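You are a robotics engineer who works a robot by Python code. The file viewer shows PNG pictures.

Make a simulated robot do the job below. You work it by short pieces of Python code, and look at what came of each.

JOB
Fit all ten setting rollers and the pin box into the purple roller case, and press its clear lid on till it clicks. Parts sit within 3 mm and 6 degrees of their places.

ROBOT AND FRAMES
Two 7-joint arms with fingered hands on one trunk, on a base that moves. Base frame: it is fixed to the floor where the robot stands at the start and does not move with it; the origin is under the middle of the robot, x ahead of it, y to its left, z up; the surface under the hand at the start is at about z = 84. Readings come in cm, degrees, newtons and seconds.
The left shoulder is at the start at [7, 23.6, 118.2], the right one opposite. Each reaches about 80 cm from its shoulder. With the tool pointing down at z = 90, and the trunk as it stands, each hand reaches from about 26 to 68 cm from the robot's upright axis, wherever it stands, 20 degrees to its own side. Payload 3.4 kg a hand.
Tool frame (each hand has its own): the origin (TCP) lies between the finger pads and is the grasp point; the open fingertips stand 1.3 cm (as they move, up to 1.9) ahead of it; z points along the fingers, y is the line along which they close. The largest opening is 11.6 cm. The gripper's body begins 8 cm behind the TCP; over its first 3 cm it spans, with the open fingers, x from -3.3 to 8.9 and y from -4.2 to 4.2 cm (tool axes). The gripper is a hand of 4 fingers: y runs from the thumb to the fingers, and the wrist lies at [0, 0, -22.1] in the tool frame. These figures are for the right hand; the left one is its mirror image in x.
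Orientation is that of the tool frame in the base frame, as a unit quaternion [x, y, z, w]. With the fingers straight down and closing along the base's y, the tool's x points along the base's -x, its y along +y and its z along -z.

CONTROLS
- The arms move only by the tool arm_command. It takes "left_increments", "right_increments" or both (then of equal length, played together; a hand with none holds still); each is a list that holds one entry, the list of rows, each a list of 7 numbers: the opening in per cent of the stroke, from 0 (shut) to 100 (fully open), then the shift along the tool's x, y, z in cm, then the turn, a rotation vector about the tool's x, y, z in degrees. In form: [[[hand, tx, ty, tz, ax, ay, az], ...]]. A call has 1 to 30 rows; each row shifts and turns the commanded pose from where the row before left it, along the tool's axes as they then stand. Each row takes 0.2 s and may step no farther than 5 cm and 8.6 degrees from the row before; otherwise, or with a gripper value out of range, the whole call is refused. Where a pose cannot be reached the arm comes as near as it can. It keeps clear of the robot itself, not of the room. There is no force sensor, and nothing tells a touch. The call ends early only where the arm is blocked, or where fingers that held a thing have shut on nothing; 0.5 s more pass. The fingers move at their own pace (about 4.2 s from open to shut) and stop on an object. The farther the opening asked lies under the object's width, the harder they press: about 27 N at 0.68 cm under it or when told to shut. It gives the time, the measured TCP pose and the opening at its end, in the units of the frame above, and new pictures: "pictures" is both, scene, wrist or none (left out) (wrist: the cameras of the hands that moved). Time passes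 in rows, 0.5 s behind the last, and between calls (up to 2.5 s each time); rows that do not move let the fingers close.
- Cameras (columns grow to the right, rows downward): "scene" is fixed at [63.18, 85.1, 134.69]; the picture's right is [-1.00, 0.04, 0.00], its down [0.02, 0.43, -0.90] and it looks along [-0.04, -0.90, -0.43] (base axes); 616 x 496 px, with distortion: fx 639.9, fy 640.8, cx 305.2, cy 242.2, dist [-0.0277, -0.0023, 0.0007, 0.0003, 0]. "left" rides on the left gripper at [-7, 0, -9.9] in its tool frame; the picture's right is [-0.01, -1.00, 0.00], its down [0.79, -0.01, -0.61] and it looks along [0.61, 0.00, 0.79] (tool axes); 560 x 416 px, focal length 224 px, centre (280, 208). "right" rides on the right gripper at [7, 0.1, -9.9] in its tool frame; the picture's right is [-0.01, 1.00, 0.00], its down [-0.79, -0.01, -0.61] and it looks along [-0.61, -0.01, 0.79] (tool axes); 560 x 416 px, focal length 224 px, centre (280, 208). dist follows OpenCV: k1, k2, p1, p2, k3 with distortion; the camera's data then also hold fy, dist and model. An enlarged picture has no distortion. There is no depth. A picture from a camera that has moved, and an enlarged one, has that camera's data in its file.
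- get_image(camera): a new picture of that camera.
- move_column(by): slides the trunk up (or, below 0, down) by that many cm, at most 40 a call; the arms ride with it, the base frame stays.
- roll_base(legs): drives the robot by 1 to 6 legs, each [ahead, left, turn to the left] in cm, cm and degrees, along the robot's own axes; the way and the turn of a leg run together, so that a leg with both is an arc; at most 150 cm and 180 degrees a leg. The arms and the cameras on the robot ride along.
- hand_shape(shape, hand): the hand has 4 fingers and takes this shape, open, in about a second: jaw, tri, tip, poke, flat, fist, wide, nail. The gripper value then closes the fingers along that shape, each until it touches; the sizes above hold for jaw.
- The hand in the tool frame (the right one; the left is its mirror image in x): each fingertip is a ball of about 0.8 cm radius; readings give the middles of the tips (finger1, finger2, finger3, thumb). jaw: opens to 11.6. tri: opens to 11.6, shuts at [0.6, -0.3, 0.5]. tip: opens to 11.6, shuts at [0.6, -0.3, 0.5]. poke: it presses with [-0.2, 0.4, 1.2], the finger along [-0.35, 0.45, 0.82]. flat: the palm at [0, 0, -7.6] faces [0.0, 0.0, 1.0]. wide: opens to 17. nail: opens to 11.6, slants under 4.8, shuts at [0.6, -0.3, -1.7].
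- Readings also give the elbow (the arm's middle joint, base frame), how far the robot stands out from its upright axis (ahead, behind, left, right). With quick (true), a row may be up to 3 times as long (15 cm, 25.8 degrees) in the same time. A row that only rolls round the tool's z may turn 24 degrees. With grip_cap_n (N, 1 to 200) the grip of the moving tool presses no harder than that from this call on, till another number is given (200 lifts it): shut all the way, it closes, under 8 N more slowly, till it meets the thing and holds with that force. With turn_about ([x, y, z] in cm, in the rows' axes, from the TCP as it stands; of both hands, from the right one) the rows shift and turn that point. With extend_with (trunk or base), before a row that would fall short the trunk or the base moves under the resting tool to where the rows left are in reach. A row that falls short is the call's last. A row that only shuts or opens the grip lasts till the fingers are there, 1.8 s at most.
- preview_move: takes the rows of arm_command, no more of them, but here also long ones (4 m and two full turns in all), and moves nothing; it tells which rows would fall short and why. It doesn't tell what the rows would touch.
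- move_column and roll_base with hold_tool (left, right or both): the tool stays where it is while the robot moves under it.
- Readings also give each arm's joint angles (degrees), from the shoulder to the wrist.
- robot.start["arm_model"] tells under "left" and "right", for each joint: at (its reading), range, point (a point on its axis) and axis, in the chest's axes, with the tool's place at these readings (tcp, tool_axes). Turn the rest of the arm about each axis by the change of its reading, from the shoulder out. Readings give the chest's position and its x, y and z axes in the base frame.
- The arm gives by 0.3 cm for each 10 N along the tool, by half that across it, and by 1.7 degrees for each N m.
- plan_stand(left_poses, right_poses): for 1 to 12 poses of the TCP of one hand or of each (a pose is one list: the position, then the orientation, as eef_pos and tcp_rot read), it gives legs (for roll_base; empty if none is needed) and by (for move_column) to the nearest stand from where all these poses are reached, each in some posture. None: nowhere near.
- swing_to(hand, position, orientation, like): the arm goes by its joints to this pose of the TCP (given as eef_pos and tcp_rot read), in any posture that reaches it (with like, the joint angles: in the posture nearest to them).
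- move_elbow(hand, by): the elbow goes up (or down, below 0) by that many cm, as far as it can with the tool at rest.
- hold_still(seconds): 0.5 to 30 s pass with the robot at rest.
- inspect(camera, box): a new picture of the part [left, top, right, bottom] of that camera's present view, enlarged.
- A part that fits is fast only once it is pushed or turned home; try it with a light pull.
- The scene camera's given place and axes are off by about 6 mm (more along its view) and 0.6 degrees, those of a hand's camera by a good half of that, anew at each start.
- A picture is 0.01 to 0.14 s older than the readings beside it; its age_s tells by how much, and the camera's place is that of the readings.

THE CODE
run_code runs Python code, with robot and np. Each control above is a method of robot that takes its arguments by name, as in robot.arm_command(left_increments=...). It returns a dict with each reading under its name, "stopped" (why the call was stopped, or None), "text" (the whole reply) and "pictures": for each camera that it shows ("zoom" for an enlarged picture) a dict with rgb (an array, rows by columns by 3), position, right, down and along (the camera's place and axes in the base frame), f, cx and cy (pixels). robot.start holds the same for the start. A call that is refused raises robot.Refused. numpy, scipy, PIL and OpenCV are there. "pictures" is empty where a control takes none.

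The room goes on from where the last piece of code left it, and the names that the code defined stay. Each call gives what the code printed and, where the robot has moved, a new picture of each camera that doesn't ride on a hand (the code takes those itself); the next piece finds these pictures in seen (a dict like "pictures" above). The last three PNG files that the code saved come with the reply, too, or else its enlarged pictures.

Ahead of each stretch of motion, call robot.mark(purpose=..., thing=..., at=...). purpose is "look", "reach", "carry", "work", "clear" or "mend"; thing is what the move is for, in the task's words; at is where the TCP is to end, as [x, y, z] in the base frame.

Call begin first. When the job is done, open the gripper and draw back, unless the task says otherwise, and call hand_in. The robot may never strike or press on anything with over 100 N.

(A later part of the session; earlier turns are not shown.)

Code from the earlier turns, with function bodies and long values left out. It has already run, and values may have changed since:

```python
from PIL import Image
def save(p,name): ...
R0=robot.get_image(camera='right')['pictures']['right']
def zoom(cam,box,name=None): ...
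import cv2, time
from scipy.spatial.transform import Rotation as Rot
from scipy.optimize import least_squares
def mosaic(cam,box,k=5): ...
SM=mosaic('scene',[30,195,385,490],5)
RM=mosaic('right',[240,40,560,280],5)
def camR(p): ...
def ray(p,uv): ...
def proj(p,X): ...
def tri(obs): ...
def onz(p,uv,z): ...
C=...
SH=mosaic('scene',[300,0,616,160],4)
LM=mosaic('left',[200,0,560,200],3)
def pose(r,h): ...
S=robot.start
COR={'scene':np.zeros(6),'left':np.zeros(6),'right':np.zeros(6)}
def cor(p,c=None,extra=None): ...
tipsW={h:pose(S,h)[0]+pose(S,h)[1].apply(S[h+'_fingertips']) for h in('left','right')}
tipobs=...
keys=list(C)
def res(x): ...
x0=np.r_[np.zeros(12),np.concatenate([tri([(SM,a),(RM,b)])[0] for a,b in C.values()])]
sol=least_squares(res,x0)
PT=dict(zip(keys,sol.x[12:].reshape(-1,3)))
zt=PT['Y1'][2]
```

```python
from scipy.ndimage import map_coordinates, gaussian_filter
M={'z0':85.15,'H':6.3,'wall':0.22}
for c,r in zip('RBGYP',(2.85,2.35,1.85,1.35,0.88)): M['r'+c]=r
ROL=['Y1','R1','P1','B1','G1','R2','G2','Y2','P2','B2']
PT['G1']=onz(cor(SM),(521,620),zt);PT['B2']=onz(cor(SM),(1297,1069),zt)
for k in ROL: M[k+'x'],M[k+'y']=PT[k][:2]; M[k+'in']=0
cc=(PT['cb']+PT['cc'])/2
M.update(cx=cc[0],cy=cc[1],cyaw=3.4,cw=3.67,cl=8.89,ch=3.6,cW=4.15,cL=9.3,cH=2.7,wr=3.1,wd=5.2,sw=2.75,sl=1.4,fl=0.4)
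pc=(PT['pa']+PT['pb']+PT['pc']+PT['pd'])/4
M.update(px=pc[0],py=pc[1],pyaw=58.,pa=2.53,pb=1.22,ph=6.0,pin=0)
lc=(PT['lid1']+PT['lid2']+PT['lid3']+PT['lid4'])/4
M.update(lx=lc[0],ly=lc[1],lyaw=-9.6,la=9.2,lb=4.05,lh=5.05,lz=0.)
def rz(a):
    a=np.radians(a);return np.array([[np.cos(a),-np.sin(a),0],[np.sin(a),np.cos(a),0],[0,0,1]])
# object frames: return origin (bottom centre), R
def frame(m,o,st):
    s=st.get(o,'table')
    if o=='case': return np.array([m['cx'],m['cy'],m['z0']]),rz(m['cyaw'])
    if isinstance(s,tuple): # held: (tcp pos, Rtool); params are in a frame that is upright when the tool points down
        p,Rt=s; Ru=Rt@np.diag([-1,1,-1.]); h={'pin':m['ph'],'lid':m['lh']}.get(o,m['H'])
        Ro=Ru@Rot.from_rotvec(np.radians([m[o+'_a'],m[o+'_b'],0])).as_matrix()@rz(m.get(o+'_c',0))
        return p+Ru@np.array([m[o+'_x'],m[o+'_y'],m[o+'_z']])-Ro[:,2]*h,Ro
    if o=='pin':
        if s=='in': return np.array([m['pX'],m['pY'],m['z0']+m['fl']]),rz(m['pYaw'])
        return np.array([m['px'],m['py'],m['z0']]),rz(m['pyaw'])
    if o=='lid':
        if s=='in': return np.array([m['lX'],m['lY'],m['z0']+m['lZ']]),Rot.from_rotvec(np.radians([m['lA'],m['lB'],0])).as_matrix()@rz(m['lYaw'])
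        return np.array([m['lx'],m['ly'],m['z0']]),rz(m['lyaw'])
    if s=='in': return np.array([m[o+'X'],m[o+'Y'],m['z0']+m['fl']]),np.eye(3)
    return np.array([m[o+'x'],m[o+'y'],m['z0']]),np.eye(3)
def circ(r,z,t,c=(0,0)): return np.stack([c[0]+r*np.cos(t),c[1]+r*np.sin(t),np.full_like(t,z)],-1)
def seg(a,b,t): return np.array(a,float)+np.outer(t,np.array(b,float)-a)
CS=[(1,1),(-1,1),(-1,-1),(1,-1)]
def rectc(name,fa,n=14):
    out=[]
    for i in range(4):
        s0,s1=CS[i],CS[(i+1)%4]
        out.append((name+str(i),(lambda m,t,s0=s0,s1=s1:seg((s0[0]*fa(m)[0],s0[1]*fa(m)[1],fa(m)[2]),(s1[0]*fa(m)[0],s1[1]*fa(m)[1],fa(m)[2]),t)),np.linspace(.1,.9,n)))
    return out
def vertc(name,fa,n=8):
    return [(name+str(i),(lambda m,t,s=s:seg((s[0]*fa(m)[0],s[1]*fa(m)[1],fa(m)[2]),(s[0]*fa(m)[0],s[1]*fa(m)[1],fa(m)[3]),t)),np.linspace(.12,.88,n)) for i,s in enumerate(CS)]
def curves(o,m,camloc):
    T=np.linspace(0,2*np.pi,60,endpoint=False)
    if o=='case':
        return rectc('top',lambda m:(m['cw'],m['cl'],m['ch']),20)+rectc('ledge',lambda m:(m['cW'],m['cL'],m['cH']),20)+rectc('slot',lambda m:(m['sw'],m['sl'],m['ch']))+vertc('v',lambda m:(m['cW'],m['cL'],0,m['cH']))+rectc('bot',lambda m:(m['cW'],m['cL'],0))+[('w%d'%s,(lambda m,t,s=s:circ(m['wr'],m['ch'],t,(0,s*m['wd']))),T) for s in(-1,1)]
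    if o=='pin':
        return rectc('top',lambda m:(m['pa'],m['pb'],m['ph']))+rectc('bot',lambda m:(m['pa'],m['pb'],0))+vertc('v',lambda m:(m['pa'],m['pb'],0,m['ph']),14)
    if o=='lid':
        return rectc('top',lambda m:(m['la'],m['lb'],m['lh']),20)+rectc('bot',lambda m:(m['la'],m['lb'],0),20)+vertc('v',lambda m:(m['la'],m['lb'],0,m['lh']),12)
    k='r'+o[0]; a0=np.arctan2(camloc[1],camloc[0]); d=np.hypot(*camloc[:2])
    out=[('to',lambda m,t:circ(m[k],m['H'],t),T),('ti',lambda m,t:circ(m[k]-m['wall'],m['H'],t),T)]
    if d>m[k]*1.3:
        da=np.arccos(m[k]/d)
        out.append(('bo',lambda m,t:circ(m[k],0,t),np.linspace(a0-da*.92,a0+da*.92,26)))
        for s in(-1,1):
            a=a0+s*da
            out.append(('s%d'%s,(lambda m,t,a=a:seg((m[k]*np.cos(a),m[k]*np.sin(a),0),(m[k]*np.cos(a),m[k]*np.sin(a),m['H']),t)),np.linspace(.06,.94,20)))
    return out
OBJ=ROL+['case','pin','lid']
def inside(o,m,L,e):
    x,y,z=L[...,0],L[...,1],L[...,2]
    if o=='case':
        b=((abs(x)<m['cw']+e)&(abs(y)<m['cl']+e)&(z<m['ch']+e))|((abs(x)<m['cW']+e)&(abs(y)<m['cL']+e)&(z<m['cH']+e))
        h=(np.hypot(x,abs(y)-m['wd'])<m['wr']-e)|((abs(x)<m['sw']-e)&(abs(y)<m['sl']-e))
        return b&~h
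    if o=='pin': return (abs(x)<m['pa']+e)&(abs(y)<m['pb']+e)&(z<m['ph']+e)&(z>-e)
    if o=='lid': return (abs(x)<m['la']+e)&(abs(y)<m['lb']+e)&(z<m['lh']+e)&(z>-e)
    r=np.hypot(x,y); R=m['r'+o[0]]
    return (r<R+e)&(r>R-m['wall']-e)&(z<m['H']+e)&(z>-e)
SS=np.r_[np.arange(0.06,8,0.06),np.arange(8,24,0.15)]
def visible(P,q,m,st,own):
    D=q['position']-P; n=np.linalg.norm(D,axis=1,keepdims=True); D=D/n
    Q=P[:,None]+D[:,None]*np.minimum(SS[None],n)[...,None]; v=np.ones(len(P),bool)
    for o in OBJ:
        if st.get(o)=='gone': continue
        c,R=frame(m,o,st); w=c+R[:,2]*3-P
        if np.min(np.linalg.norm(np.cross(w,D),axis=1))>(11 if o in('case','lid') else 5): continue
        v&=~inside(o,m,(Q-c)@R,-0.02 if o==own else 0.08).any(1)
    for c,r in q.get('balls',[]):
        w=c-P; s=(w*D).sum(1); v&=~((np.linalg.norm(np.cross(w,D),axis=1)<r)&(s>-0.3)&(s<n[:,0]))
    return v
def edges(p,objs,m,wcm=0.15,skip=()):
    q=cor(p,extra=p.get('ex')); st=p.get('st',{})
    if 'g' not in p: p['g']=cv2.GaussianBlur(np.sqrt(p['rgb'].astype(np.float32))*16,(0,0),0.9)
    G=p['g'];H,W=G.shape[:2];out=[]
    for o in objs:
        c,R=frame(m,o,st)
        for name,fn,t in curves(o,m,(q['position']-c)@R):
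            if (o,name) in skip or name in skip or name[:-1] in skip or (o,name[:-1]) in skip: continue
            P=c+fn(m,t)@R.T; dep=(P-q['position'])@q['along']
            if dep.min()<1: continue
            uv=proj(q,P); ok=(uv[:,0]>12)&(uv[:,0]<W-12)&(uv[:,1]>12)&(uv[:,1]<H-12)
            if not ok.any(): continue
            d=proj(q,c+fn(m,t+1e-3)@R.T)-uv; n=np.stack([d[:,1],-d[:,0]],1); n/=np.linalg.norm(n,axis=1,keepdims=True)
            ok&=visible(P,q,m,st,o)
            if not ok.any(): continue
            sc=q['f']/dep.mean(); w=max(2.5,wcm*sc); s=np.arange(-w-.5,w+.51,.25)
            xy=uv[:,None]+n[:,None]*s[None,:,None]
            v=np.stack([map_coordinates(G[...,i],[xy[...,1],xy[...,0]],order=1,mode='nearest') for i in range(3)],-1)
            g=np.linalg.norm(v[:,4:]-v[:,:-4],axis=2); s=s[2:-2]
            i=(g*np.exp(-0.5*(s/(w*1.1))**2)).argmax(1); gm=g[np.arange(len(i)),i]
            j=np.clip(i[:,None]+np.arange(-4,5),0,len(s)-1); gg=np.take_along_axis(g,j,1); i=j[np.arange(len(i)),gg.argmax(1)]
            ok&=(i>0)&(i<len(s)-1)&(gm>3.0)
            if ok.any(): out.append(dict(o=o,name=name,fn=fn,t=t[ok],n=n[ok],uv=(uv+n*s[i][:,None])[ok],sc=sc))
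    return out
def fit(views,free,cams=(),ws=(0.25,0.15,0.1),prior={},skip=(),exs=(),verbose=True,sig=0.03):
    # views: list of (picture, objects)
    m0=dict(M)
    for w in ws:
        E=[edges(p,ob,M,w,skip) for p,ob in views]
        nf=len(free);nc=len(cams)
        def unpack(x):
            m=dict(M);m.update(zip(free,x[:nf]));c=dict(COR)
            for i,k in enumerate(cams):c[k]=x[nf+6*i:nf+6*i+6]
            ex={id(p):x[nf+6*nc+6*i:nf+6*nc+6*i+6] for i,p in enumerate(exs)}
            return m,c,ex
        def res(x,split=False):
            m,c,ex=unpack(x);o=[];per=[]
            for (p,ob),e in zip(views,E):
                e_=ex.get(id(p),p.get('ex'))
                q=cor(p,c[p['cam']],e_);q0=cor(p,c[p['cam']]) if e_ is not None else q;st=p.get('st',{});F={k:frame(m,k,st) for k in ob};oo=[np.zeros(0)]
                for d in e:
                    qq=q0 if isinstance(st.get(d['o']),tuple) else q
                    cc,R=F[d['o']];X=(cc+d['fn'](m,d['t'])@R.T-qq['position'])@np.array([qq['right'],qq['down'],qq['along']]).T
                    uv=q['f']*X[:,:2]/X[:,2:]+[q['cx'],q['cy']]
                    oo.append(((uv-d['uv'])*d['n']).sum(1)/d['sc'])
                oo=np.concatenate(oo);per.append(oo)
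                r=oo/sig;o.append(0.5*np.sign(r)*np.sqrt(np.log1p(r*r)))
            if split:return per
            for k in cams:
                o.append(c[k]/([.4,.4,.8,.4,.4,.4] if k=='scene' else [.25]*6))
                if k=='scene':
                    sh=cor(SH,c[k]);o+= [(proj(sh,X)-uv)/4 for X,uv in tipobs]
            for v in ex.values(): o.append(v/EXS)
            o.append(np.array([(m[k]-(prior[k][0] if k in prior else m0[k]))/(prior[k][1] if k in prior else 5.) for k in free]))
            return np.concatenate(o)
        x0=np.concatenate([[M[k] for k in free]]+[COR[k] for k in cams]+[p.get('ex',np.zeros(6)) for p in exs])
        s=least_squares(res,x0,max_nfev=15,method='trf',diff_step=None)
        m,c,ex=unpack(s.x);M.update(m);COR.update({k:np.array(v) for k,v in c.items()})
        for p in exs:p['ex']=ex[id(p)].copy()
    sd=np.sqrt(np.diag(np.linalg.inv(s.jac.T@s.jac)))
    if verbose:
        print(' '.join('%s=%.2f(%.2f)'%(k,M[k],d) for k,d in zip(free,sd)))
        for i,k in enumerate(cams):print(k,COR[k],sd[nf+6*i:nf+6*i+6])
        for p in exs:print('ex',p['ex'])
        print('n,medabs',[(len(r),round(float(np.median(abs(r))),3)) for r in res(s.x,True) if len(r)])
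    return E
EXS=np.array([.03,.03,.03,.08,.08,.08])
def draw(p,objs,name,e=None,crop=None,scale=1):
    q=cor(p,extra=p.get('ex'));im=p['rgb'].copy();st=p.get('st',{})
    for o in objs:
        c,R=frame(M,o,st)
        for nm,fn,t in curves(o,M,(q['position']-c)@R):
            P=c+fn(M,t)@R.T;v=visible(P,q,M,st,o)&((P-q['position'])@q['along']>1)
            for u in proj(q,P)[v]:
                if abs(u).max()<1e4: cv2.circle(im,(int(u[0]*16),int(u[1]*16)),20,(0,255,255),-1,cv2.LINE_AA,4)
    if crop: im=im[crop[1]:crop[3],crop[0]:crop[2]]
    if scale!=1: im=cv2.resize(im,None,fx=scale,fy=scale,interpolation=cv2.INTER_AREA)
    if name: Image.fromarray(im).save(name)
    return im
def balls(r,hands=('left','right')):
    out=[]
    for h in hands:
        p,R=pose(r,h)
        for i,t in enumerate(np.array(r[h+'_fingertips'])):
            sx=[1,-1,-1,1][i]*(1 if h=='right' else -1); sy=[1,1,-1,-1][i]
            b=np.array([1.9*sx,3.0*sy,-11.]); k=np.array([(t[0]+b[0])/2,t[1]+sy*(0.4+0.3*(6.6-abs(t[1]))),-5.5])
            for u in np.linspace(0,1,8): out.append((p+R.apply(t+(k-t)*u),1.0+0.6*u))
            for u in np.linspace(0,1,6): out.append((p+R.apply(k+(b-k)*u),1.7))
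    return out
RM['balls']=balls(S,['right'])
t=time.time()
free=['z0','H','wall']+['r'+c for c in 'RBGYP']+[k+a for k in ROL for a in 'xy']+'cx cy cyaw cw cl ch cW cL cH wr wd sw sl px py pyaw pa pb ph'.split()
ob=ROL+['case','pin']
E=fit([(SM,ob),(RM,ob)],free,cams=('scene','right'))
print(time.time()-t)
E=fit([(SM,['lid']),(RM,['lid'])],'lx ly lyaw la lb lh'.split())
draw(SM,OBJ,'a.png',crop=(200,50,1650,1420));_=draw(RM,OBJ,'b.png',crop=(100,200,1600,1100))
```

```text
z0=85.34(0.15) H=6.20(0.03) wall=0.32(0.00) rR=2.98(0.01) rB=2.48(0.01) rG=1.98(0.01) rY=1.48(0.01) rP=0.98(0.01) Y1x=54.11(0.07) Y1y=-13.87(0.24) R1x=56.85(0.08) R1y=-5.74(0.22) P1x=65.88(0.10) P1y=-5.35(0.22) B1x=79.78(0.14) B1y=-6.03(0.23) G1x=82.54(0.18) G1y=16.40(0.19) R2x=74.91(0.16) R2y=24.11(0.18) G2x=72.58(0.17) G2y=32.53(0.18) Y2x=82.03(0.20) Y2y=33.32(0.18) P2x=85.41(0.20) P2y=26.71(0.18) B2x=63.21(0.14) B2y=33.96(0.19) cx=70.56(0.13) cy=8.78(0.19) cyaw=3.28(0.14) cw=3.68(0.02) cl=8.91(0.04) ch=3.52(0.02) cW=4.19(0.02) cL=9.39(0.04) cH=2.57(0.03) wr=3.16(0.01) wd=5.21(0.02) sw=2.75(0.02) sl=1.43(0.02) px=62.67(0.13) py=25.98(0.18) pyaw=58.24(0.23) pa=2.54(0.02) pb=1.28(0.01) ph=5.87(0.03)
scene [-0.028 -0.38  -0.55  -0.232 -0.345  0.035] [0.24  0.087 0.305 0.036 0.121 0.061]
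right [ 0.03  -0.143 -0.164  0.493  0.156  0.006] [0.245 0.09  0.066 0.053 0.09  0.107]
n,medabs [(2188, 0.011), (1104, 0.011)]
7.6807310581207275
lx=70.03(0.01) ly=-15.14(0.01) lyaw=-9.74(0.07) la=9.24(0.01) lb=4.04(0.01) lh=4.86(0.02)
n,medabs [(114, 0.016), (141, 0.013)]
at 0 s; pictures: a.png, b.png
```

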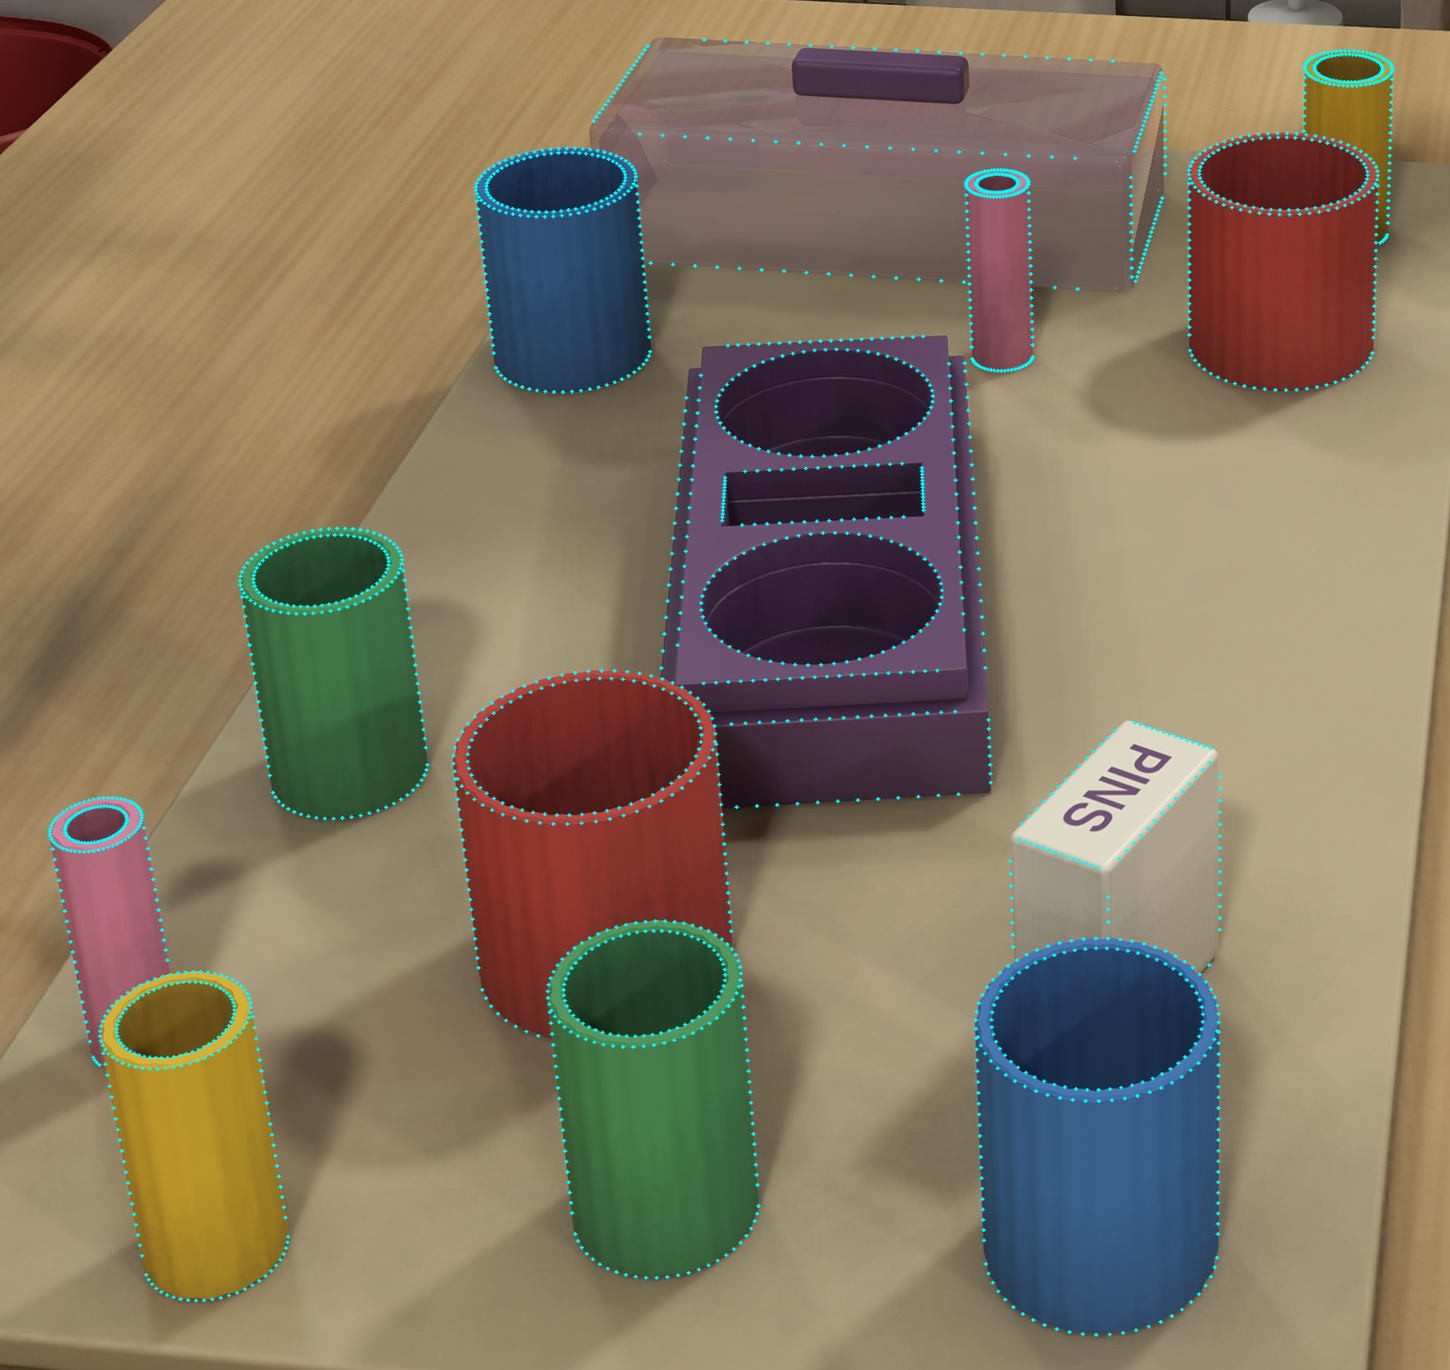

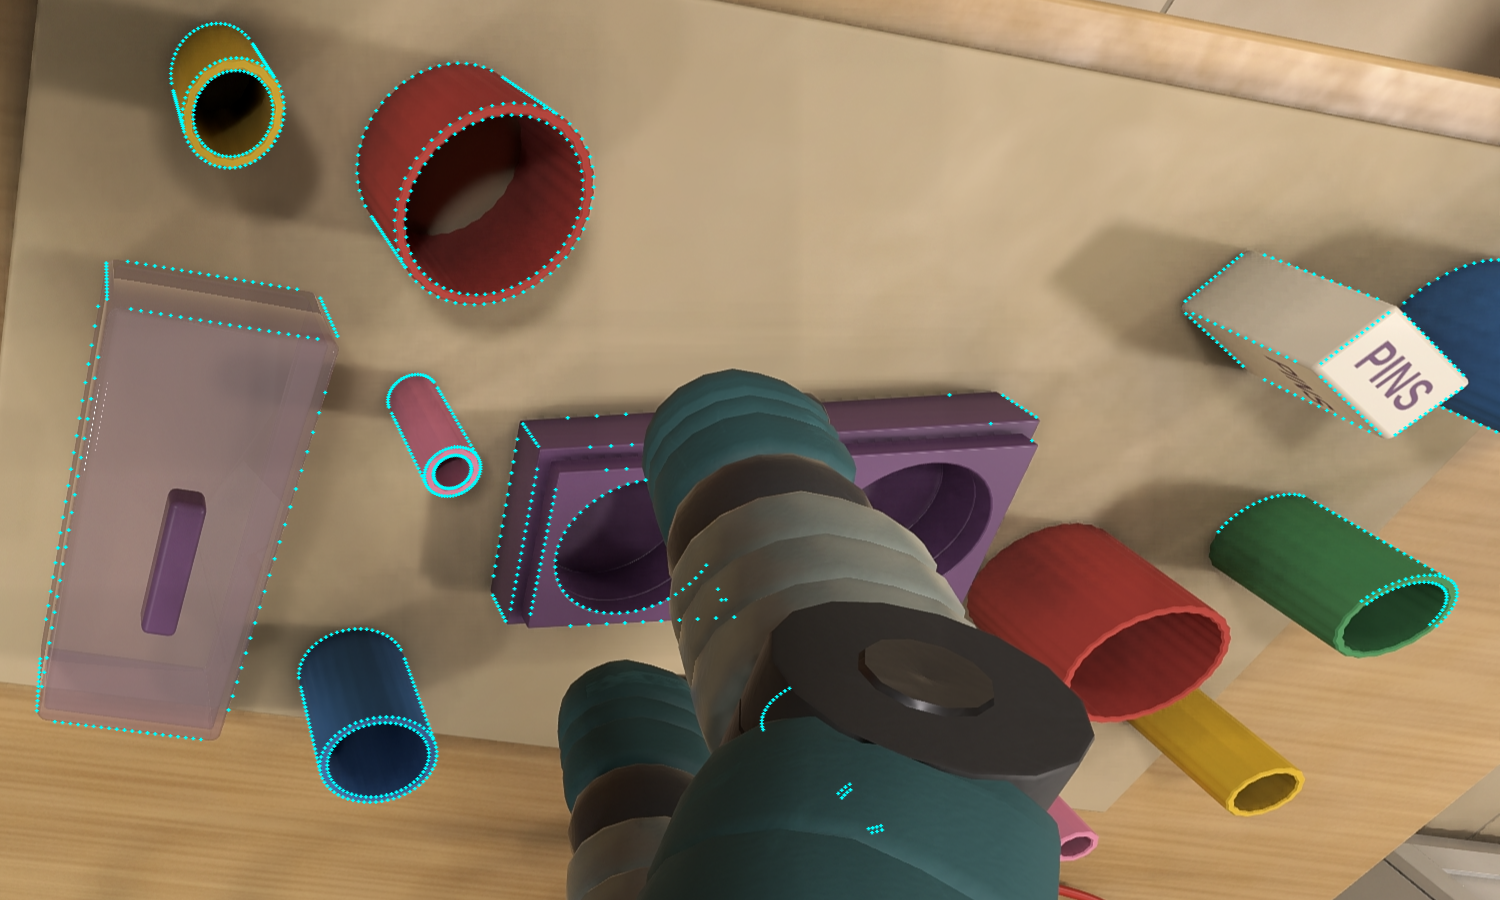

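```python
S0=dict(S['pictures']['scene']);S0['cam']='scene';R0['cam']='right'
A=mosaic('right',[440,230,560,416],4);A['cam']='right';save(A,'a.png')
B=mosaic('scene',[0,130,130,470],2.5);B['cam']='scene';save(B,'b.png')
# floor depth
c,R=frame(M,'case',{})
for fl in (0.2,0.4,0.6,0.8,1.0):
    print(fl,[proj(cor(SM),c+circ(M['wr'],fl,np.linspace(0,6.28,200),(0,s*M['wd']))@R.T)[:,1].min() for s in(-1,1)])
print('handle',tri([(cor(SM),(1169,108)),(cor(RM),(270,700))]),tri([(cor(SM),(1163,119)),(cor(RM),(305,704))]),tri([(cor(SM),(993,109)),(cor(RM),(272,836))]),tri([(cor(SM),(1003,97)),(cor(RM),(241,832))]),tri([(cor(SM),(1163,154)),(cor(RM),(302,691))]))
def Rt(yaw): return rz(yaw)@np.diag([-1,1,-1.])
def Q(yaw): return list(Rot.from_matrix(Rt(yaw)).as_quat())
def PP(k,z,yaw): return [M[k+'x'],M[k+'y'],z]+Q(yaw)
print(robot.plan_stand(left_poses=[PP('P2',91,90),PP('P2',100,90),PP('G1',91,90),PP('Y2',91,90),[70.9,3.6,91]+Q(90),PP('B2',91,90)],right_poses=[PP('Y1',91,90),PP('B1',91,90),[70.9,3.6,91]+Q(90),[70.6,8.8,93]+Q(90),[70,-15,91]+Q(-10)])['text'])
print(robot.plan_stand(left_poses=[PP('P2',91,90),PP('P2',100,90),PP('Y2',91,90),PP('B2',91,90)],right_poses=[PP('G1',91,90),PP('Y1',91,90),PP('B1',91,90),[70.9,3.6,91]+Q(90),[70.6,8.8,93]+Q(90),[70,-15,91]+Q(-10)])['text'])
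```

```text
0.2 [np.float64(494.0964345400944), np.float64(684.6193800502165)]
0.4 [np.float64(488.43745576994127), np.float64(678.5502556254044)]
0.6 [np.float64(482.7683888231115), np.float64(672.4691679300346)]
0.8 [np.float64(477.08920669947577), np.float64(666.3760815567653)]
1.0 [np.float64(471.39988230246865), np.float64(660.2709609583928)]
handle (array([ 66.986, -15.309,  91.497]), np.float64(0.012235580219896342)) (array([ 67.127, -14.055,  91.622]), np.float64(0.044388039605421724)) (array([ 72.968, -15.059,  91.675]), np.float64(0.012615695723225162)) (array([ 72.75 , -16.267,  91.622]), np.float64(0.02919323013789699)) (array([ 67.225, -14.051,  90.36 ]), np.float64(0.022015268475193677))
legs: None
by: None
legs: None
by: None
at 0 s; pictures: scene, a.png, b.png
```

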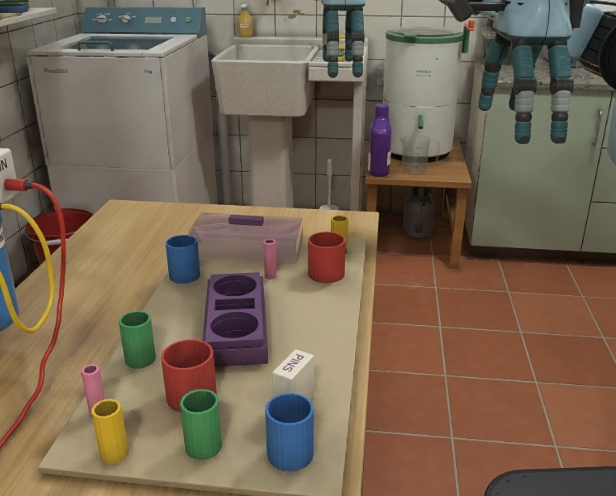

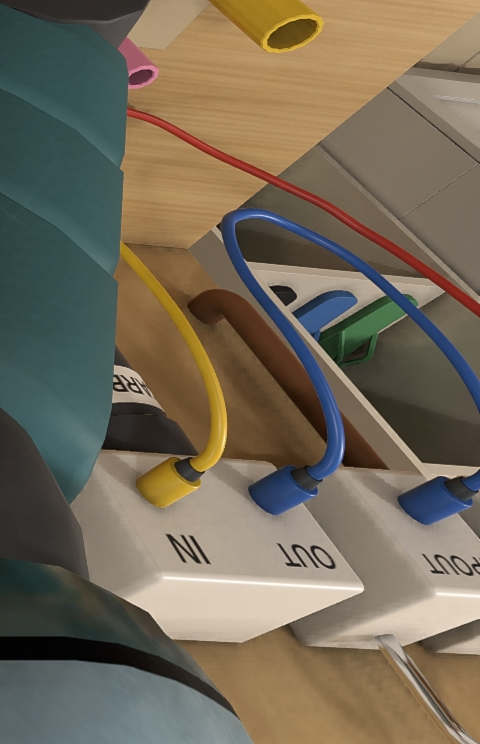

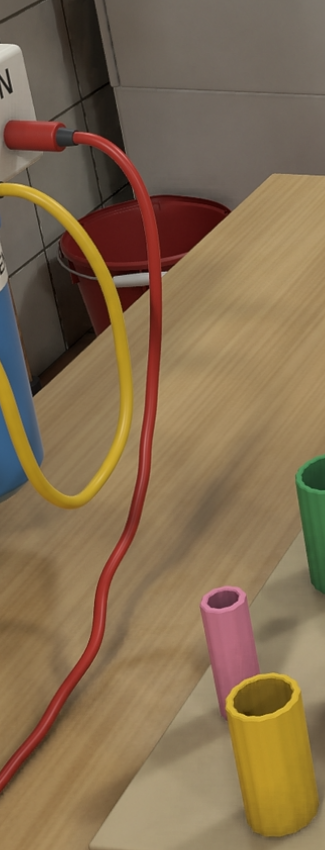

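```python
cb=np.array([(78,137),(120,163),(148,220),(156,300),(150,400),(140,500),(105,590),(95,640),(50,720),(0,790)],float)
cb=np.concatenate([np.linspace(cb[i],cb[i+1],20) for i in range(len(cb)-1)])
for uv in[(130,110),(160,122),(200,145),(280,182)]:
    r=[tri([(cor(A),uv),(cor(B),u)]) for u in cb];i=np.argmin([x[1] for x in r]);print(uv,cb[i],r[i])
AM=S['arm_model']
def fk(h,q):
    a=AM[h];T=np.eye(4);pts=[]
    for i in range(7):
        R=Rot.from_rotvec(np.array(a['axis'][i])*np.radians(q[i]-a['at'][i])).as_matrix();p=np.array(a['point'][i])
        pts.append(T[:3,:3]@p+T[:3,3])
        Ti=np.eye(4);Ti[:3,:3]=R;Ti[:3,3]=p-R@p;T=T@Ti
    return T[:3,:3]@a['tcp']+T[:3,3],T[:3,:3]@np.array(a['tool_axes']).T,pts
for j4 in(2,10,20,30,40):
    q=list(AM['left']['at']);q[3]=j4;P=fk('left',q)[2];print(j4,np.linalg.norm(P[5]-P[1]))
def reach(base,h,xy,z=91,cz=118.3):
    sh=np.array([base[0],base[1],cz])+rz(base[2])@[6.9,23.6 if h=='left' else -23.6,0]
    return np.linalg.norm(np.array([xy[0],xy[1],z+22.1])-sh)
XY=lambda k:(M[k+'x'],M[k+'y'])
for base in[(20,5,0),(22,8,0),(22,8,-9.5),(23,10,-9.5),(23,12,-9.5),(22,8,-5)]:
    print(base,'L',{k:round(reach(base,'left',XY(k)),1) for k in('P2','G1','Y2','B2')},round(reach(base,'left',(70.9,3.6)),1),'R',{k:round(reach(base,'right',XY(k)),1) for k in('B1','G1','Y1')},round(reach(base,'right',(70.9,3.6)),1),round(reach(base,'right',(70.6,8.8),101),1))
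for k in('P2','G1'):print(robot.plan_stand(left_poses=[PP(k,91,90)])['text'])
print(robot.plan_stand(right_poses=[PP('B1',91,90)])['text'])
```

```text
(130, 110) [  5.263 782.632] (array([93.364, 33.163, 87.211]), np.float64(0.003259704335644728))
(160, 122) [ 59.474 703.158] (array([91.027, 31.787, 90.189]), np.float64(0.0092424598271656))
(200, 145) [ 97.632 626.842] (array([89.195, 30.852, 93.39 ]), np.float64(0.01308953100673381))
(280, 182) [117.895 556.842] (array([87.519, 31.333, 97.209]), np.float64(0.0010490076045182686))
2 57.77957968303717
10 57.96970696663135
20 57.81128782560226
30 57.21407372807777
40 56.182647507594375
(20, 5, 0) L {'P2': np.float64(58.8), 'G1': np.float64(57.2), 'Y2': np.float64(55.6), 'B2': np.float64(37.1)} 50.9 R {'B1': np.float64(54.6), 'G1': np.float64(65.9), 'Y1': np.float64(28.1)} 49.6 51.8
(22, 8, 0) L {'P2': np.float64(57.0), 'G1': np.float64(56.0), 'Y2': np.float64(53.4), 'B2': np.float64(34.8)} 50.7 R {'B1': np.float64(52.0), 'G1': np.float64(62.7), 'Y1': np.float64(25.8)} 46.5 48.6
(22, 8, -9.5) L {'P2': np.float64(53.1), 'G1': np.float64(52.0), 'Y2': np.float64(49.7), 'B2': np.float64(31.2)} 46.8 R {'B1': np.float64(56.1), 'G1': np.float64(66.5), 'Y1': np.float64(29.8)} 50.4 52.4
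(23, 10, -9.5) L {'P2': np.float64(52.2), 'G1': np.float64(51.6), 'Y2': np.float64(48.6), 'B2': np.float64(30.0)} 47.2 R {'B1': np.float64(54.8), 'G1': np.float64(64.7), 'Y1': np.float64(28.7)} 48.7 50.6
(23, 12, -9.5) L {'P2': np.float64(52.5), 'G1': np.float64(52.2), 'Y2': np.float64(48.6), 'B2': np.float64(30.0)} 48.4 R {'B1': np.float64(54.5), 'G1': np.float64(63.7), 'Y1': np.float64(28.7)} 48.0 49.7
(22, 8, -5) L {'P2': np.float64(54.9), 'G1': np.float64(53.9), 'Y2': np.float64(51.4), 'B2': np.float64(32.8)} 48.7 R {'B1': np.float64(54.2), 'G1': np.float64(64.7), 'Y1': np.float64(27.9)} 48.6 50.6
legs: [[22.5, 7.5, 0.0], [0.0, 0.0, -30.0]]
by: 0.0
legs: [[22.5, 7.5, 0.0], [0.0, 0.0, -30.0]]
by: 0.0
legs: [[22.5, 7.5, 0.0], [0.0, 0.0, 15.0]]
by: 0.0
at 0 s; pictures: scene
```

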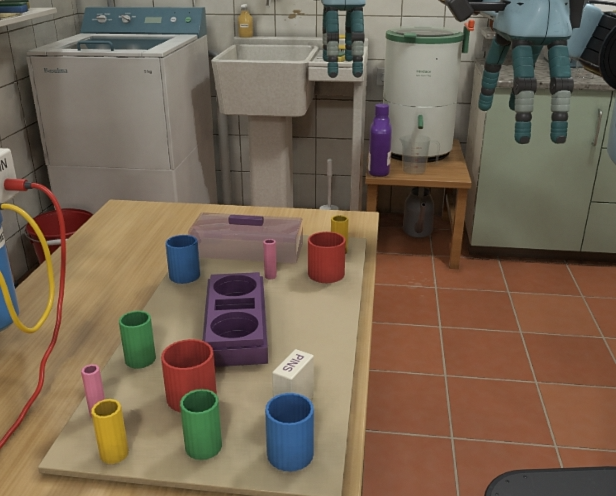

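```python
HOSE=[]
for uv in[(130,110),(160,122),(200,145),(240,165),(280,182),(320,202),(360,229),(400,253),(440,279),(478,306)]:
    r=[tri([(cor(A),uv),(cor(B),u)]) for u in cb];e=np.array([x[1] for x in r]);i=np.argmin(e);print(uv,cb[i],r[i], e[::20]);HOSE.append(r[i][0])
for uv in [(78,137),(120,163),(148,220),(156,300),(150,400),(5,135),(30,70),(125,400),(70,500),(0,190)]:
    o,d=ray(cor(B),uv); print(uv,[ (o+d*(y-o[1])/d[1]).round(1) for y in (30,35,40,45,50)])
```

```text
(130, 110) [  5.263 782.632] (array([93.364, 33.163, 87.211]), np.float64(0.003259704335644728)) [8.108 7.109 5.833 4.509 3.118 1.814 1.086 0.54  0.146]
(160, 122) [ 59.474 703.158] (array([91.027, 31.787, 90.189]), np.float64(0.0092424598271656)) [7.832 6.849 5.585 4.271 2.887 1.593 0.865 0.324 0.073]
(200, 145) [ 97.632 626.842] (array([89.195, 30.852, 93.39 ]), np.float64(0.01308953100673381)) [7.316 6.355 5.105 3.796 2.414 1.122 0.386 0.154 0.563]
(240, 165) [105. 590.] (array([88.418, 31.117, 95.427]), np.float64(0.011106195008688136)) [6.886 5.944 4.71  3.41  2.035 0.75  0.011 0.526 0.942]
(280, 182) [117.895 556.842] (array([87.519, 31.333, 97.209]), np.float64(0.0010490076045182686)) [6.535 5.612 4.395 3.107 1.743 0.47  0.267 0.798 1.216]
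(320, 202) [134.474 514.211] (array([86.559, 31.202, 99.145]), np.float64(0.00850731894161483)) [6.133 5.228 4.026 2.748 1.391 0.127 0.611 1.139 1.561]
(360, 229) [143.158 468.421] (array([ 85.918,  31.026, 101.156]), np.float64(0.02308975026742796)) [5.598 4.712 3.522 2.248 0.892 0.371 1.118 1.645 2.08 ]
(400, 253) [146.316 436.842] (array([ 85.478,  31.22 , 102.726]), np.float64(0.011917903209017722)) [5.143 4.275 3.099 1.832 0.48  0.777 1.528 2.053 2.494]
(440, 279) [149.474 405.263] (array([ 85.085,  31.357, 104.247]), np.float64(0.02565862880938178)) [4.665 3.815 2.651 1.39  0.041 1.212 1.969 2.492 2.941]
(478, 306) [151.895 368.421] (array([ 84.728,  31.29 , 105.787]), np.float64(0.012196249019282224)) [4.182 3.348 2.195 0.939 0.409 1.661 2.423 2.946 3.403]
(78, 137) [array([ 86.3,  30. , 114.7]), array([ 84.2,  35. , 116.6]), array([ 82.1,  40. , 118.4]), array([ 80. ,  45. , 120.3]), array([ 78. ,  50. , 122.1])]
(120, 163) [array([ 85. ,  30. , 113.7]), array([ 83. ,  35. , 115.6]), array([ 81. ,  40. , 117.6]), array([ 79.1,  45. , 119.5]), array([ 77.1,  50. , 121.5])]
(148, 220) [array([ 84.3,  30. , 111.4]), array([ 82.4,  35. , 113.5]), array([ 80.5,  40. , 115.7]), array([ 78.6,  45. , 117.9]), array([ 76.7,  50. , 120. ])]
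(156, 300) [array([ 84.6,  30. , 108.1]), array([ 82.7,  35. , 110.5]), array([ 80.7,  40. , 113. ]), array([ 78.8,  45. , 115.4]), array([ 76.9,  50. , 117.9])]
(150, 400) [array([ 85.6,  30. , 103.7]), array([ 83.5,  35. , 106.5]), array([ 81.5,  40. , 109.4]), array([ 79.5,  45. , 112.2]), array([ 77.5,  50. , 115.1])]
(5, 135) [array([ 88.9,  30. , 114.8]), array([ 86.6,  35. , 116.7]), array([ 84.3,  40. , 118.5]), array([ 81.9,  45. , 120.4]), array([ 79.6,  50. , 122.2])]
(30, 70) [array([ 87.5,  30. , 117.3]), array([ 85.3,  35. , 118.9]), array([ 83.1,  40. , 120.5]), array([ 80.9,  45. , 122.1]), array([ 78.7,  50. , 123.8])]
(125, 400) [array([ 86.5,  30. , 103.7]), array([ 84.4,  35. , 106.6]), array([ 82.3,  40. , 109.4]), array([ 80.2,  45. , 112.2]), array([ 78.1,  50. , 115.1])]
(70, 500) [array([89.5, 30. , 99.1]), array([ 87.2,  35. , 102.4]), array([ 84.8,  40. , 105.6]), array([ 82.4,  45. , 108.9]), array([ 80. ,  50. , 112.2])]
(0, 190) [array([ 89.5,  30. , 112.7]), array([ 87.1,  35. , 114.7]), array([ 84.8,  40. , 116.8]), array([ 82.4,  45. , 118.8]), array([ 80. ,  50. , 120.8])]
at 0 s; pictures: none, as the robot has not moved
```

```python
M['fl']=0.45
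robot.mark(purpose='reach',thing='setting rollers and roller case (roll up to the table)',at=[74,-15.5,116.9])
r=robot.roll_base(legs=[[22.2,10.0,-7]]);print(r['text']);LAST=r
L1=robot.get_image(camera='left')['pictures']['left'];R1=robot.get_image(camera='right')['pictures']['right']
save(L1,'a.png');save(R1,'b.png')
```

```text
time: 2.4
left_eef_pos: [62.26, 20.98, 117.28]
left_tcp_rot: [0.06, 0.998, -0.001, -0.002]
left_width: 11.6
left_shape: jaw
left_fingertips: [[-1.93, 6.6, 0.53], [1.85, 6.61, 0.43], [1.88, -6.61, 0.49], [-1.89, -6.52, 0.53]]
left_joint angles: [111.2, 48.0, -73.9, 111.2, -63.4, 113.2, -19.1]
left_elbow: [53.32, 47.06, 126.5]
right_eef_pos: [74.57, -15.7, 116.91]
right_tcp_rot: [0.06, 0.998, 0.0, -0.002]
right_width: 11.58
right_shape: jaw
right_fingertips: [[1.97, 6.63, 0.49], [-1.91, 6.5, 0.48], [-1.87, -6.53, 0.48], [1.98, -6.63, 0.47]]
right_joint angles: [111.0, 28.3, -84.4, 66.0, -78.8, 111.5, 130.7]
right_elbow: [49.3, -29.05, 127.52]
trunk travel left (down, up): [-68.9, 25.1]
robot x, y, heading: [22.56, 8.24, -7.0]
stands out: [59.3, 26.3, 49.0, 40.8]
chest position: [23.38, 8.44, 118.1]
chest axes: [[0.9928, -0.12, -0.0041], [0.12, 0.9928, -0.0003], [0.0041, -0.0001, 1.0]]
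at 2 s; pictures: scene, a.png, b.png
```

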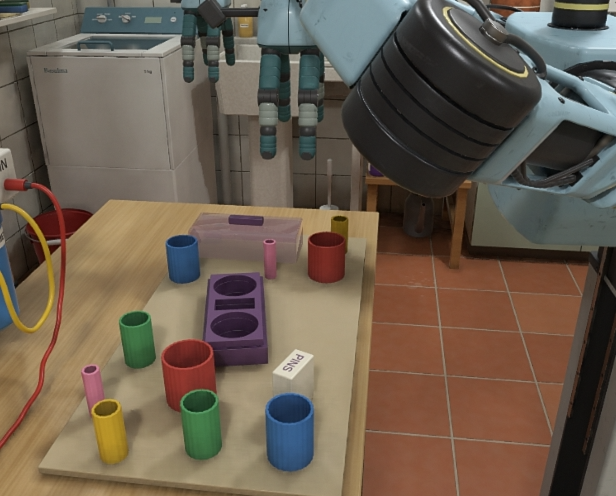

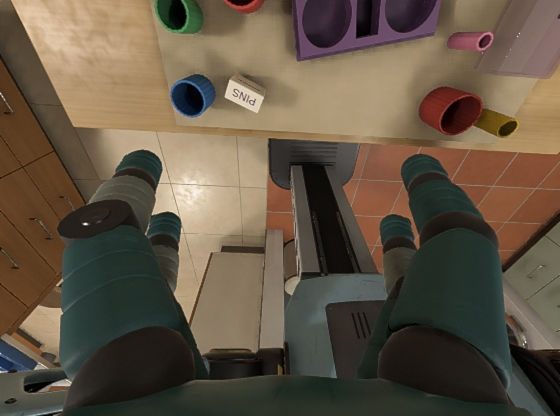

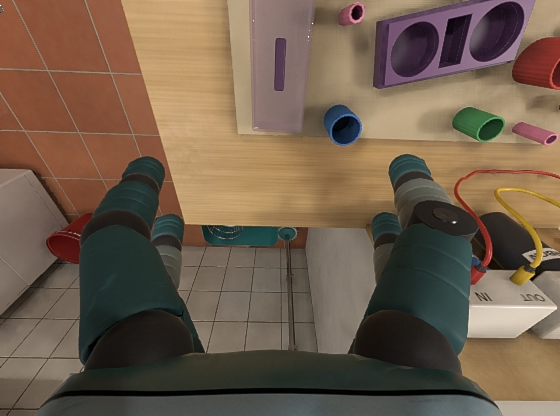

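```python
def balls(r,hands=('left','right')):
    out=[]
    for h in hands:
        p,R=pose(r,h)
        for i,t in enumerate(np.array(r[h+'_fingertips'])):
            sx=[1,-1,-1,1][i]*(1 if h=='right' else -1); sy=[1,1,-1,-1][i]
            b=np.array([1.9*sx,2.4*sy,-9.]); k=np.array([(t[0]+b[0])/2,sy*(4.3-0.35*(6.6-abs(t[1]))),-5.3])
            for u in np.linspace(0,1,10): out.append((p+R.apply(t+(k-t)*u),0.98+0.5*u))
            for u in np.linspace(0,1,5): out.append((p+R.apply(k+(b-k)*u),1.6))
    return out
RM['balls']=balls(S,['right'])
STATE={}
def stnow():
    st={}
    for o,s in STATE.items():
        if s in('left','right'):
            p,R=pose(LAST,s);st[o]=(p,R.as_matrix())
        else: st[o]=s
    return st
def shot(cam,box,k):
    p=mosaic(cam,box,k);p['cam']=cam;p['balls']=balls(LAST);p['st']=stnow();p['rd']={k:v for k,v in LAST.items() if k!='pictures'};return p
LM1=shot('left',[140,0,560,150],4);RM1=shot('right',[230,0,560,160],4)
SH1=shot('scene',[165,30,340,170],5)
ob=ROL+['case','pin']
E=fit([(LM1,ob)],[],cams=('left',),ws=(0.6,0.4,0.2))
E=fit([(RM1,ob)],[],exs=(RM1,),ws=(0.6,0.4,0.2))
VIEWS=[(SM,ob),(RM,ob),(LM1,ob),(RM1,ob)]
FREE=list(free)
E=fit(VIEWS,FREE,cams=('scene','right','left'),exs=(RM,LM1,RM1),ws=(0.2,0.1))
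draw(LM1,OBJ,'a.png');draw(RM1,OBJ,'b.png')
im=SH1['rgb'].copy()
def tipsof(r,h): return pose(r,h)[0]+pose(r,h)[1].apply(r[h+'_fingertips'])
def drawtips(p,im,hands=('left','right')):
    q=cor(p)
    for h in hands:
        for X in tipsof(p['rd'],h):
            u=proj(q,X);cv2.circle(im,(int(u[0]*16),int(u[1]*16)),int(16*0.8*q['f']/((X-q['position'])@q['along'])),(255,255,0),1,cv2.LINE_AA,4)
    return im
Image.fromarray(drawtips(SH1,im)).save('c.png')
```

```text
left [ 0.033 -0.186  0.577  0.005  0.424 -0.251] [0.028 0.029 0.023 0.052 0.031 0.021]
n,medabs [(1189, 0.015)]

ex [-0.014 -0.026 -0.018 -0.002  0.083 -0.111]
n,medabs [(1103, 0.015)]
z0=85.28(0.08) H=6.21(0.01) wall=0.32(0.00) rR=2.99(0.01) rB=2.49(0.01) rG=1.98(0.00) rY=1.48(0.00) rP=0.98(0.00) Y1x=54.15(0.06) Y1y=-13.85(0.15) R1x=56.91(0.06) R1y=-5.71(0.14) P1x=65.97(0.07) P1y=-5.32(0.14) B1x=79.91(0.09) B1y=-6.01(0.14) G1x=82.69(0.10) G1y=16.44(0.14) R2x=75.05(0.10) R2y=24.18(0.14) G2x=72.71(0.10) G2y=32.61(0.14) Y2x=82.19(0.12) Y2y=33.39(0.14) P2x=85.57(0.12) P2y=26.77(0.14) B2x=63.31(0.10) B2y=34.06(0.15) cx=70.66(0.08) cy=8.82(0.14) cyaw=3.28(0.09) cw=3.69(0.01) cl=8.91(0.02) ch=3.52(0.01) cW=4.19(0.01) cL=9.41(0.02) cH=2.57(0.02) wr=3.17(0.01) wd=5.21(0.01) sw=2.77(0.01) sl=1.46(0.01) px=62.77(0.09) py=26.05(0.14) pyaw=58.30(0.18) pa=2.58(0.01) pb=1.28(0.01) ph=5.87(0.02)
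scene [-0.143 -0.411 -0.824 -0.28  -0.317  0.049] [0.156 0.064 0.206 0.017 0.078 0.041]
right [ 0.047 -0.126 -0.162  0.459  0.058  0.082] [0.15  0.074 0.055 0.064 0.078 0.085]
left [-0.005 -0.253  0.486 -0.007  0.321 -0.213] [0.146 0.069 0.09  0.09  0.095 0.1  ]
ex [-0.004  0.017  0.006  0.011 -0.001  0.066]
ex [-0.001  0.    -0.008 -0.013  0.002  0.037]
ex [-0.    -0.016 -0.005  0.004  0.047 -0.069]
n,medabs [(2193, 0.011), (1518, 0.011), (1189, 0.012), (1121, 0.012)]
at 2 s; pictures: a.png, b.png, c.png
```

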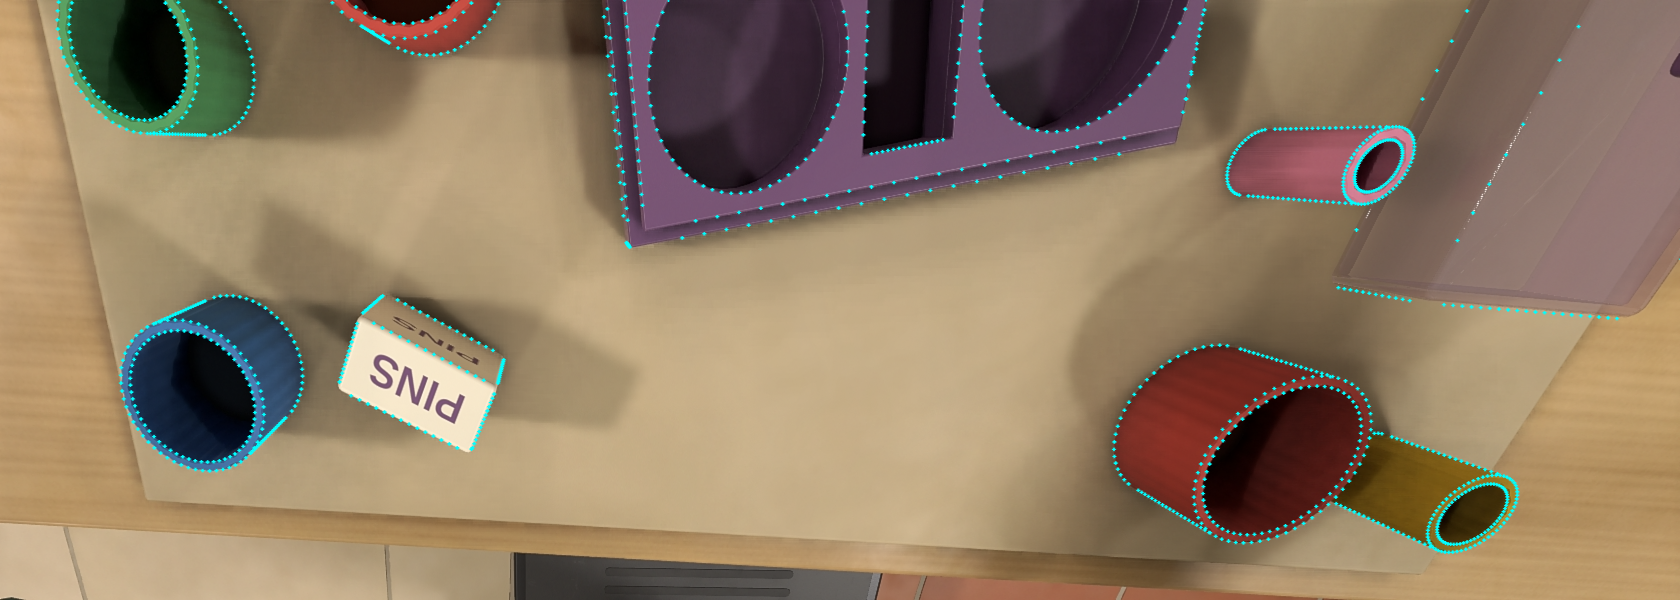

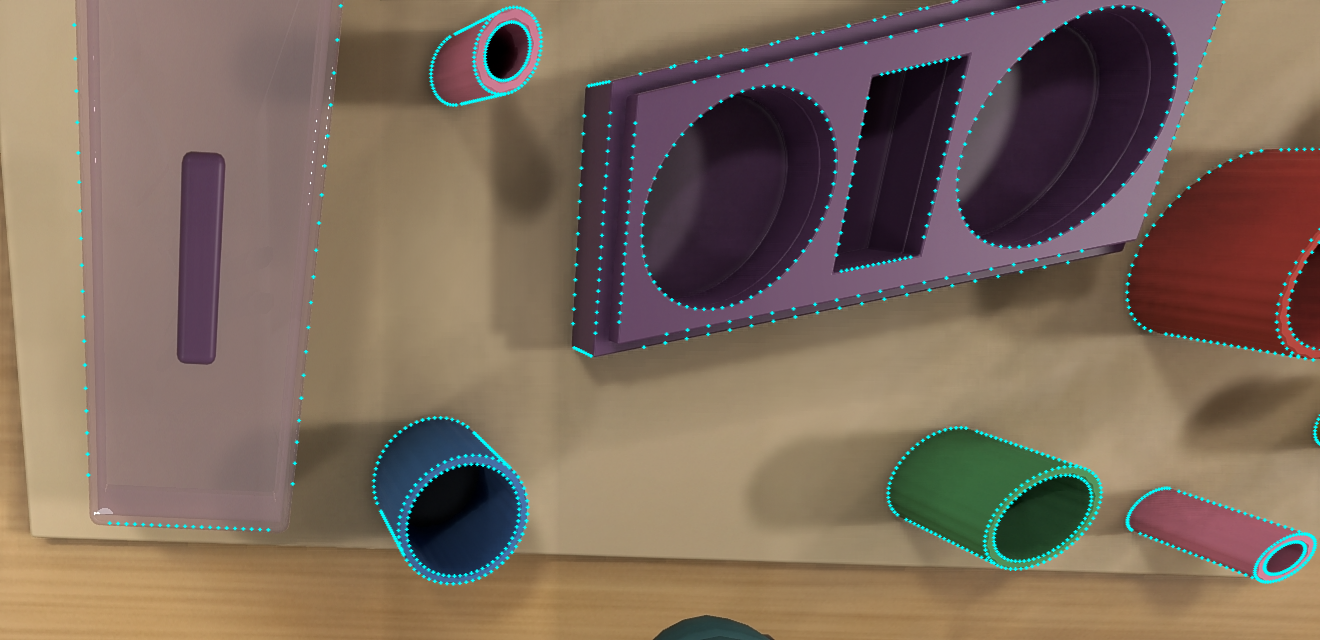

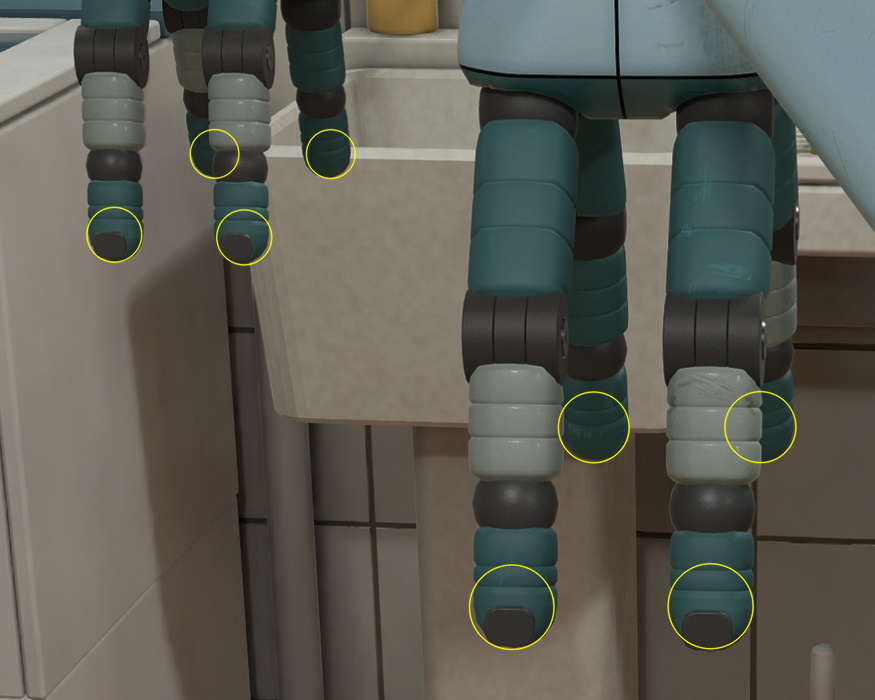

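```python
from scipy.ndimage import gaussian_filter1d
def mkrows(h,wps,R1=None,width=None,vmax=3.6,acc=1.2,rot=(0,0.85),rnd=2.5,start=None,vend=None,wdelay=0,w0=None):
    p0,R0_=pose(LAST,h) if start is None else start
    R1=R0_ if R1 is None else (R1 if isinstance(R1,Rot) else Rot.from_matrix(R1))
    P=[p0]+[np.array(w,float) for w in wps];pts=[P[0]]
    for i in range(1,len(P)-1):
        a,b,c=P[i-1],P[i],P[i+1];la,lc=np.linalg.norm(b-a),np.linalg.norm(c-b)
        rr=rnd[i-1] if hasattr(rnd,'__len__') else rnd
        u=b+(a-b)/la*min(rr,la*(0.9 if i==1 else .5));v=b+(c-b)/lc*min(rr,lc*(0.9 if i==len(P)-2 else .5))
        pts+=[(1-t)**2*u+2*t*(1-t)*b+t*t*v for t in np.linspace(0,1,12)]
    pts=np.array(pts+[P[-1]]);s=np.r_[0,np.cumsum(np.linalg.norm(np.diff(pts,axis=0),axis=1)+1e-9)];L=s[-1]
    rv=(R0_.inv()*R1).as_rotvec();ang=np.degrees(np.linalg.norm(rv))
    g=np.linspace(0,L,801);gm=(g[1:]+g[:-1])/2
    def fr(u):
        u=np.clip((u/L-rot[0])/(rot[1]-rot[0]),0,1);return 0.5*u+0.5*u*u*(3-2*u)
    v=np.minimum(vmax,7.8/np.maximum(ang*np.diff(fr(g))/np.diff(g),1e-6))
    if vend: v=np.where(gm>L-vend[0],np.minimum(v,vend[1]),v)
    v=np.minimum(v,np.sqrt(2*acc*np.minimum(gm,L-gm)));ds=L/800
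    for i in range(1,800):v[i]=min(v[i],np.sqrt(v[i-1]**2+2*acc*ds))
    for i in range(798,-1,-1):v[i]=min(v[i],np.sqrt(v[i+1]**2+2*acc*ds))
    T=np.r_[0,np.cumsum(ds/v)];n=max(1,int(np.ceil(T[-1])));u=np.interp(np.linspace(0,T[-1],n+1),T,g)
    X=np.stack([np.interp(u,s,pts[:,i]) for i in range(3)],1);Rs=[R0_*Rot.from_rotvec(rv*f) for f in fr(u)]
    w=GR[h] if width is None else width
    return [[float(np.clip((w if i>=wdelay else GR[h])/11.6*100,0,100))]+[float(x) for x in Rs[i].inv().apply(X[i+1]-X[i])]+[float(x) for x in (Rs[i].inv()*Rs[i+1]).as_rotvec(degrees=True)] for i in range(n)]
GR={'left':11.6,'right':11.6}
def report(h):
    p,R=pose(LAST,h);e=Rot.from_matrix(R.as_matrix()@np.diag([-1,1,-1.])).as_euler('zxy',degrees=True)
    print('t',LAST['time'],h,p,'yaw,rx,ry',e.round(2),'w',LAST[h+'_width'],'stop',LAST['stopped'],'\n  tips',LAST[h+'_fingertips'],'q',LAST[h+'_joint angles'])
def send(h,rows,quiet=False,**kw):
    global LAST
    LAST=robot.arm_command(**{h+'_increments':[rows]},**kw);GR[h]=rows[-1][0]*0.116
    if not quiet or LAST['stopped']:report(h)
    if LAST['stopped']:print(LAST['text']);raise RuntimeError('stopped')
    return LAST
def prev(h,rows):
    r=robot.preview_move(**{h+'_increments':[rows]});return r['text']
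tgt=[M['px'],M['py'],94.5]
rows=mkrows('left',[[M['px'],M['py'],99],tgt],Rt(M['pyaw']),4.6)
print(len(rows),prev('left',rows))
```

```text
13 every row is in reach
left fingertips at the last pose, as now bent (base frame): [[58.0, 31.1, 94.0], [56.0, 27.8, 94.0], [67.2, 20.9, 94.0], [69.2, 24.1, 94.0]]
at 2 s; pictures: scene
```

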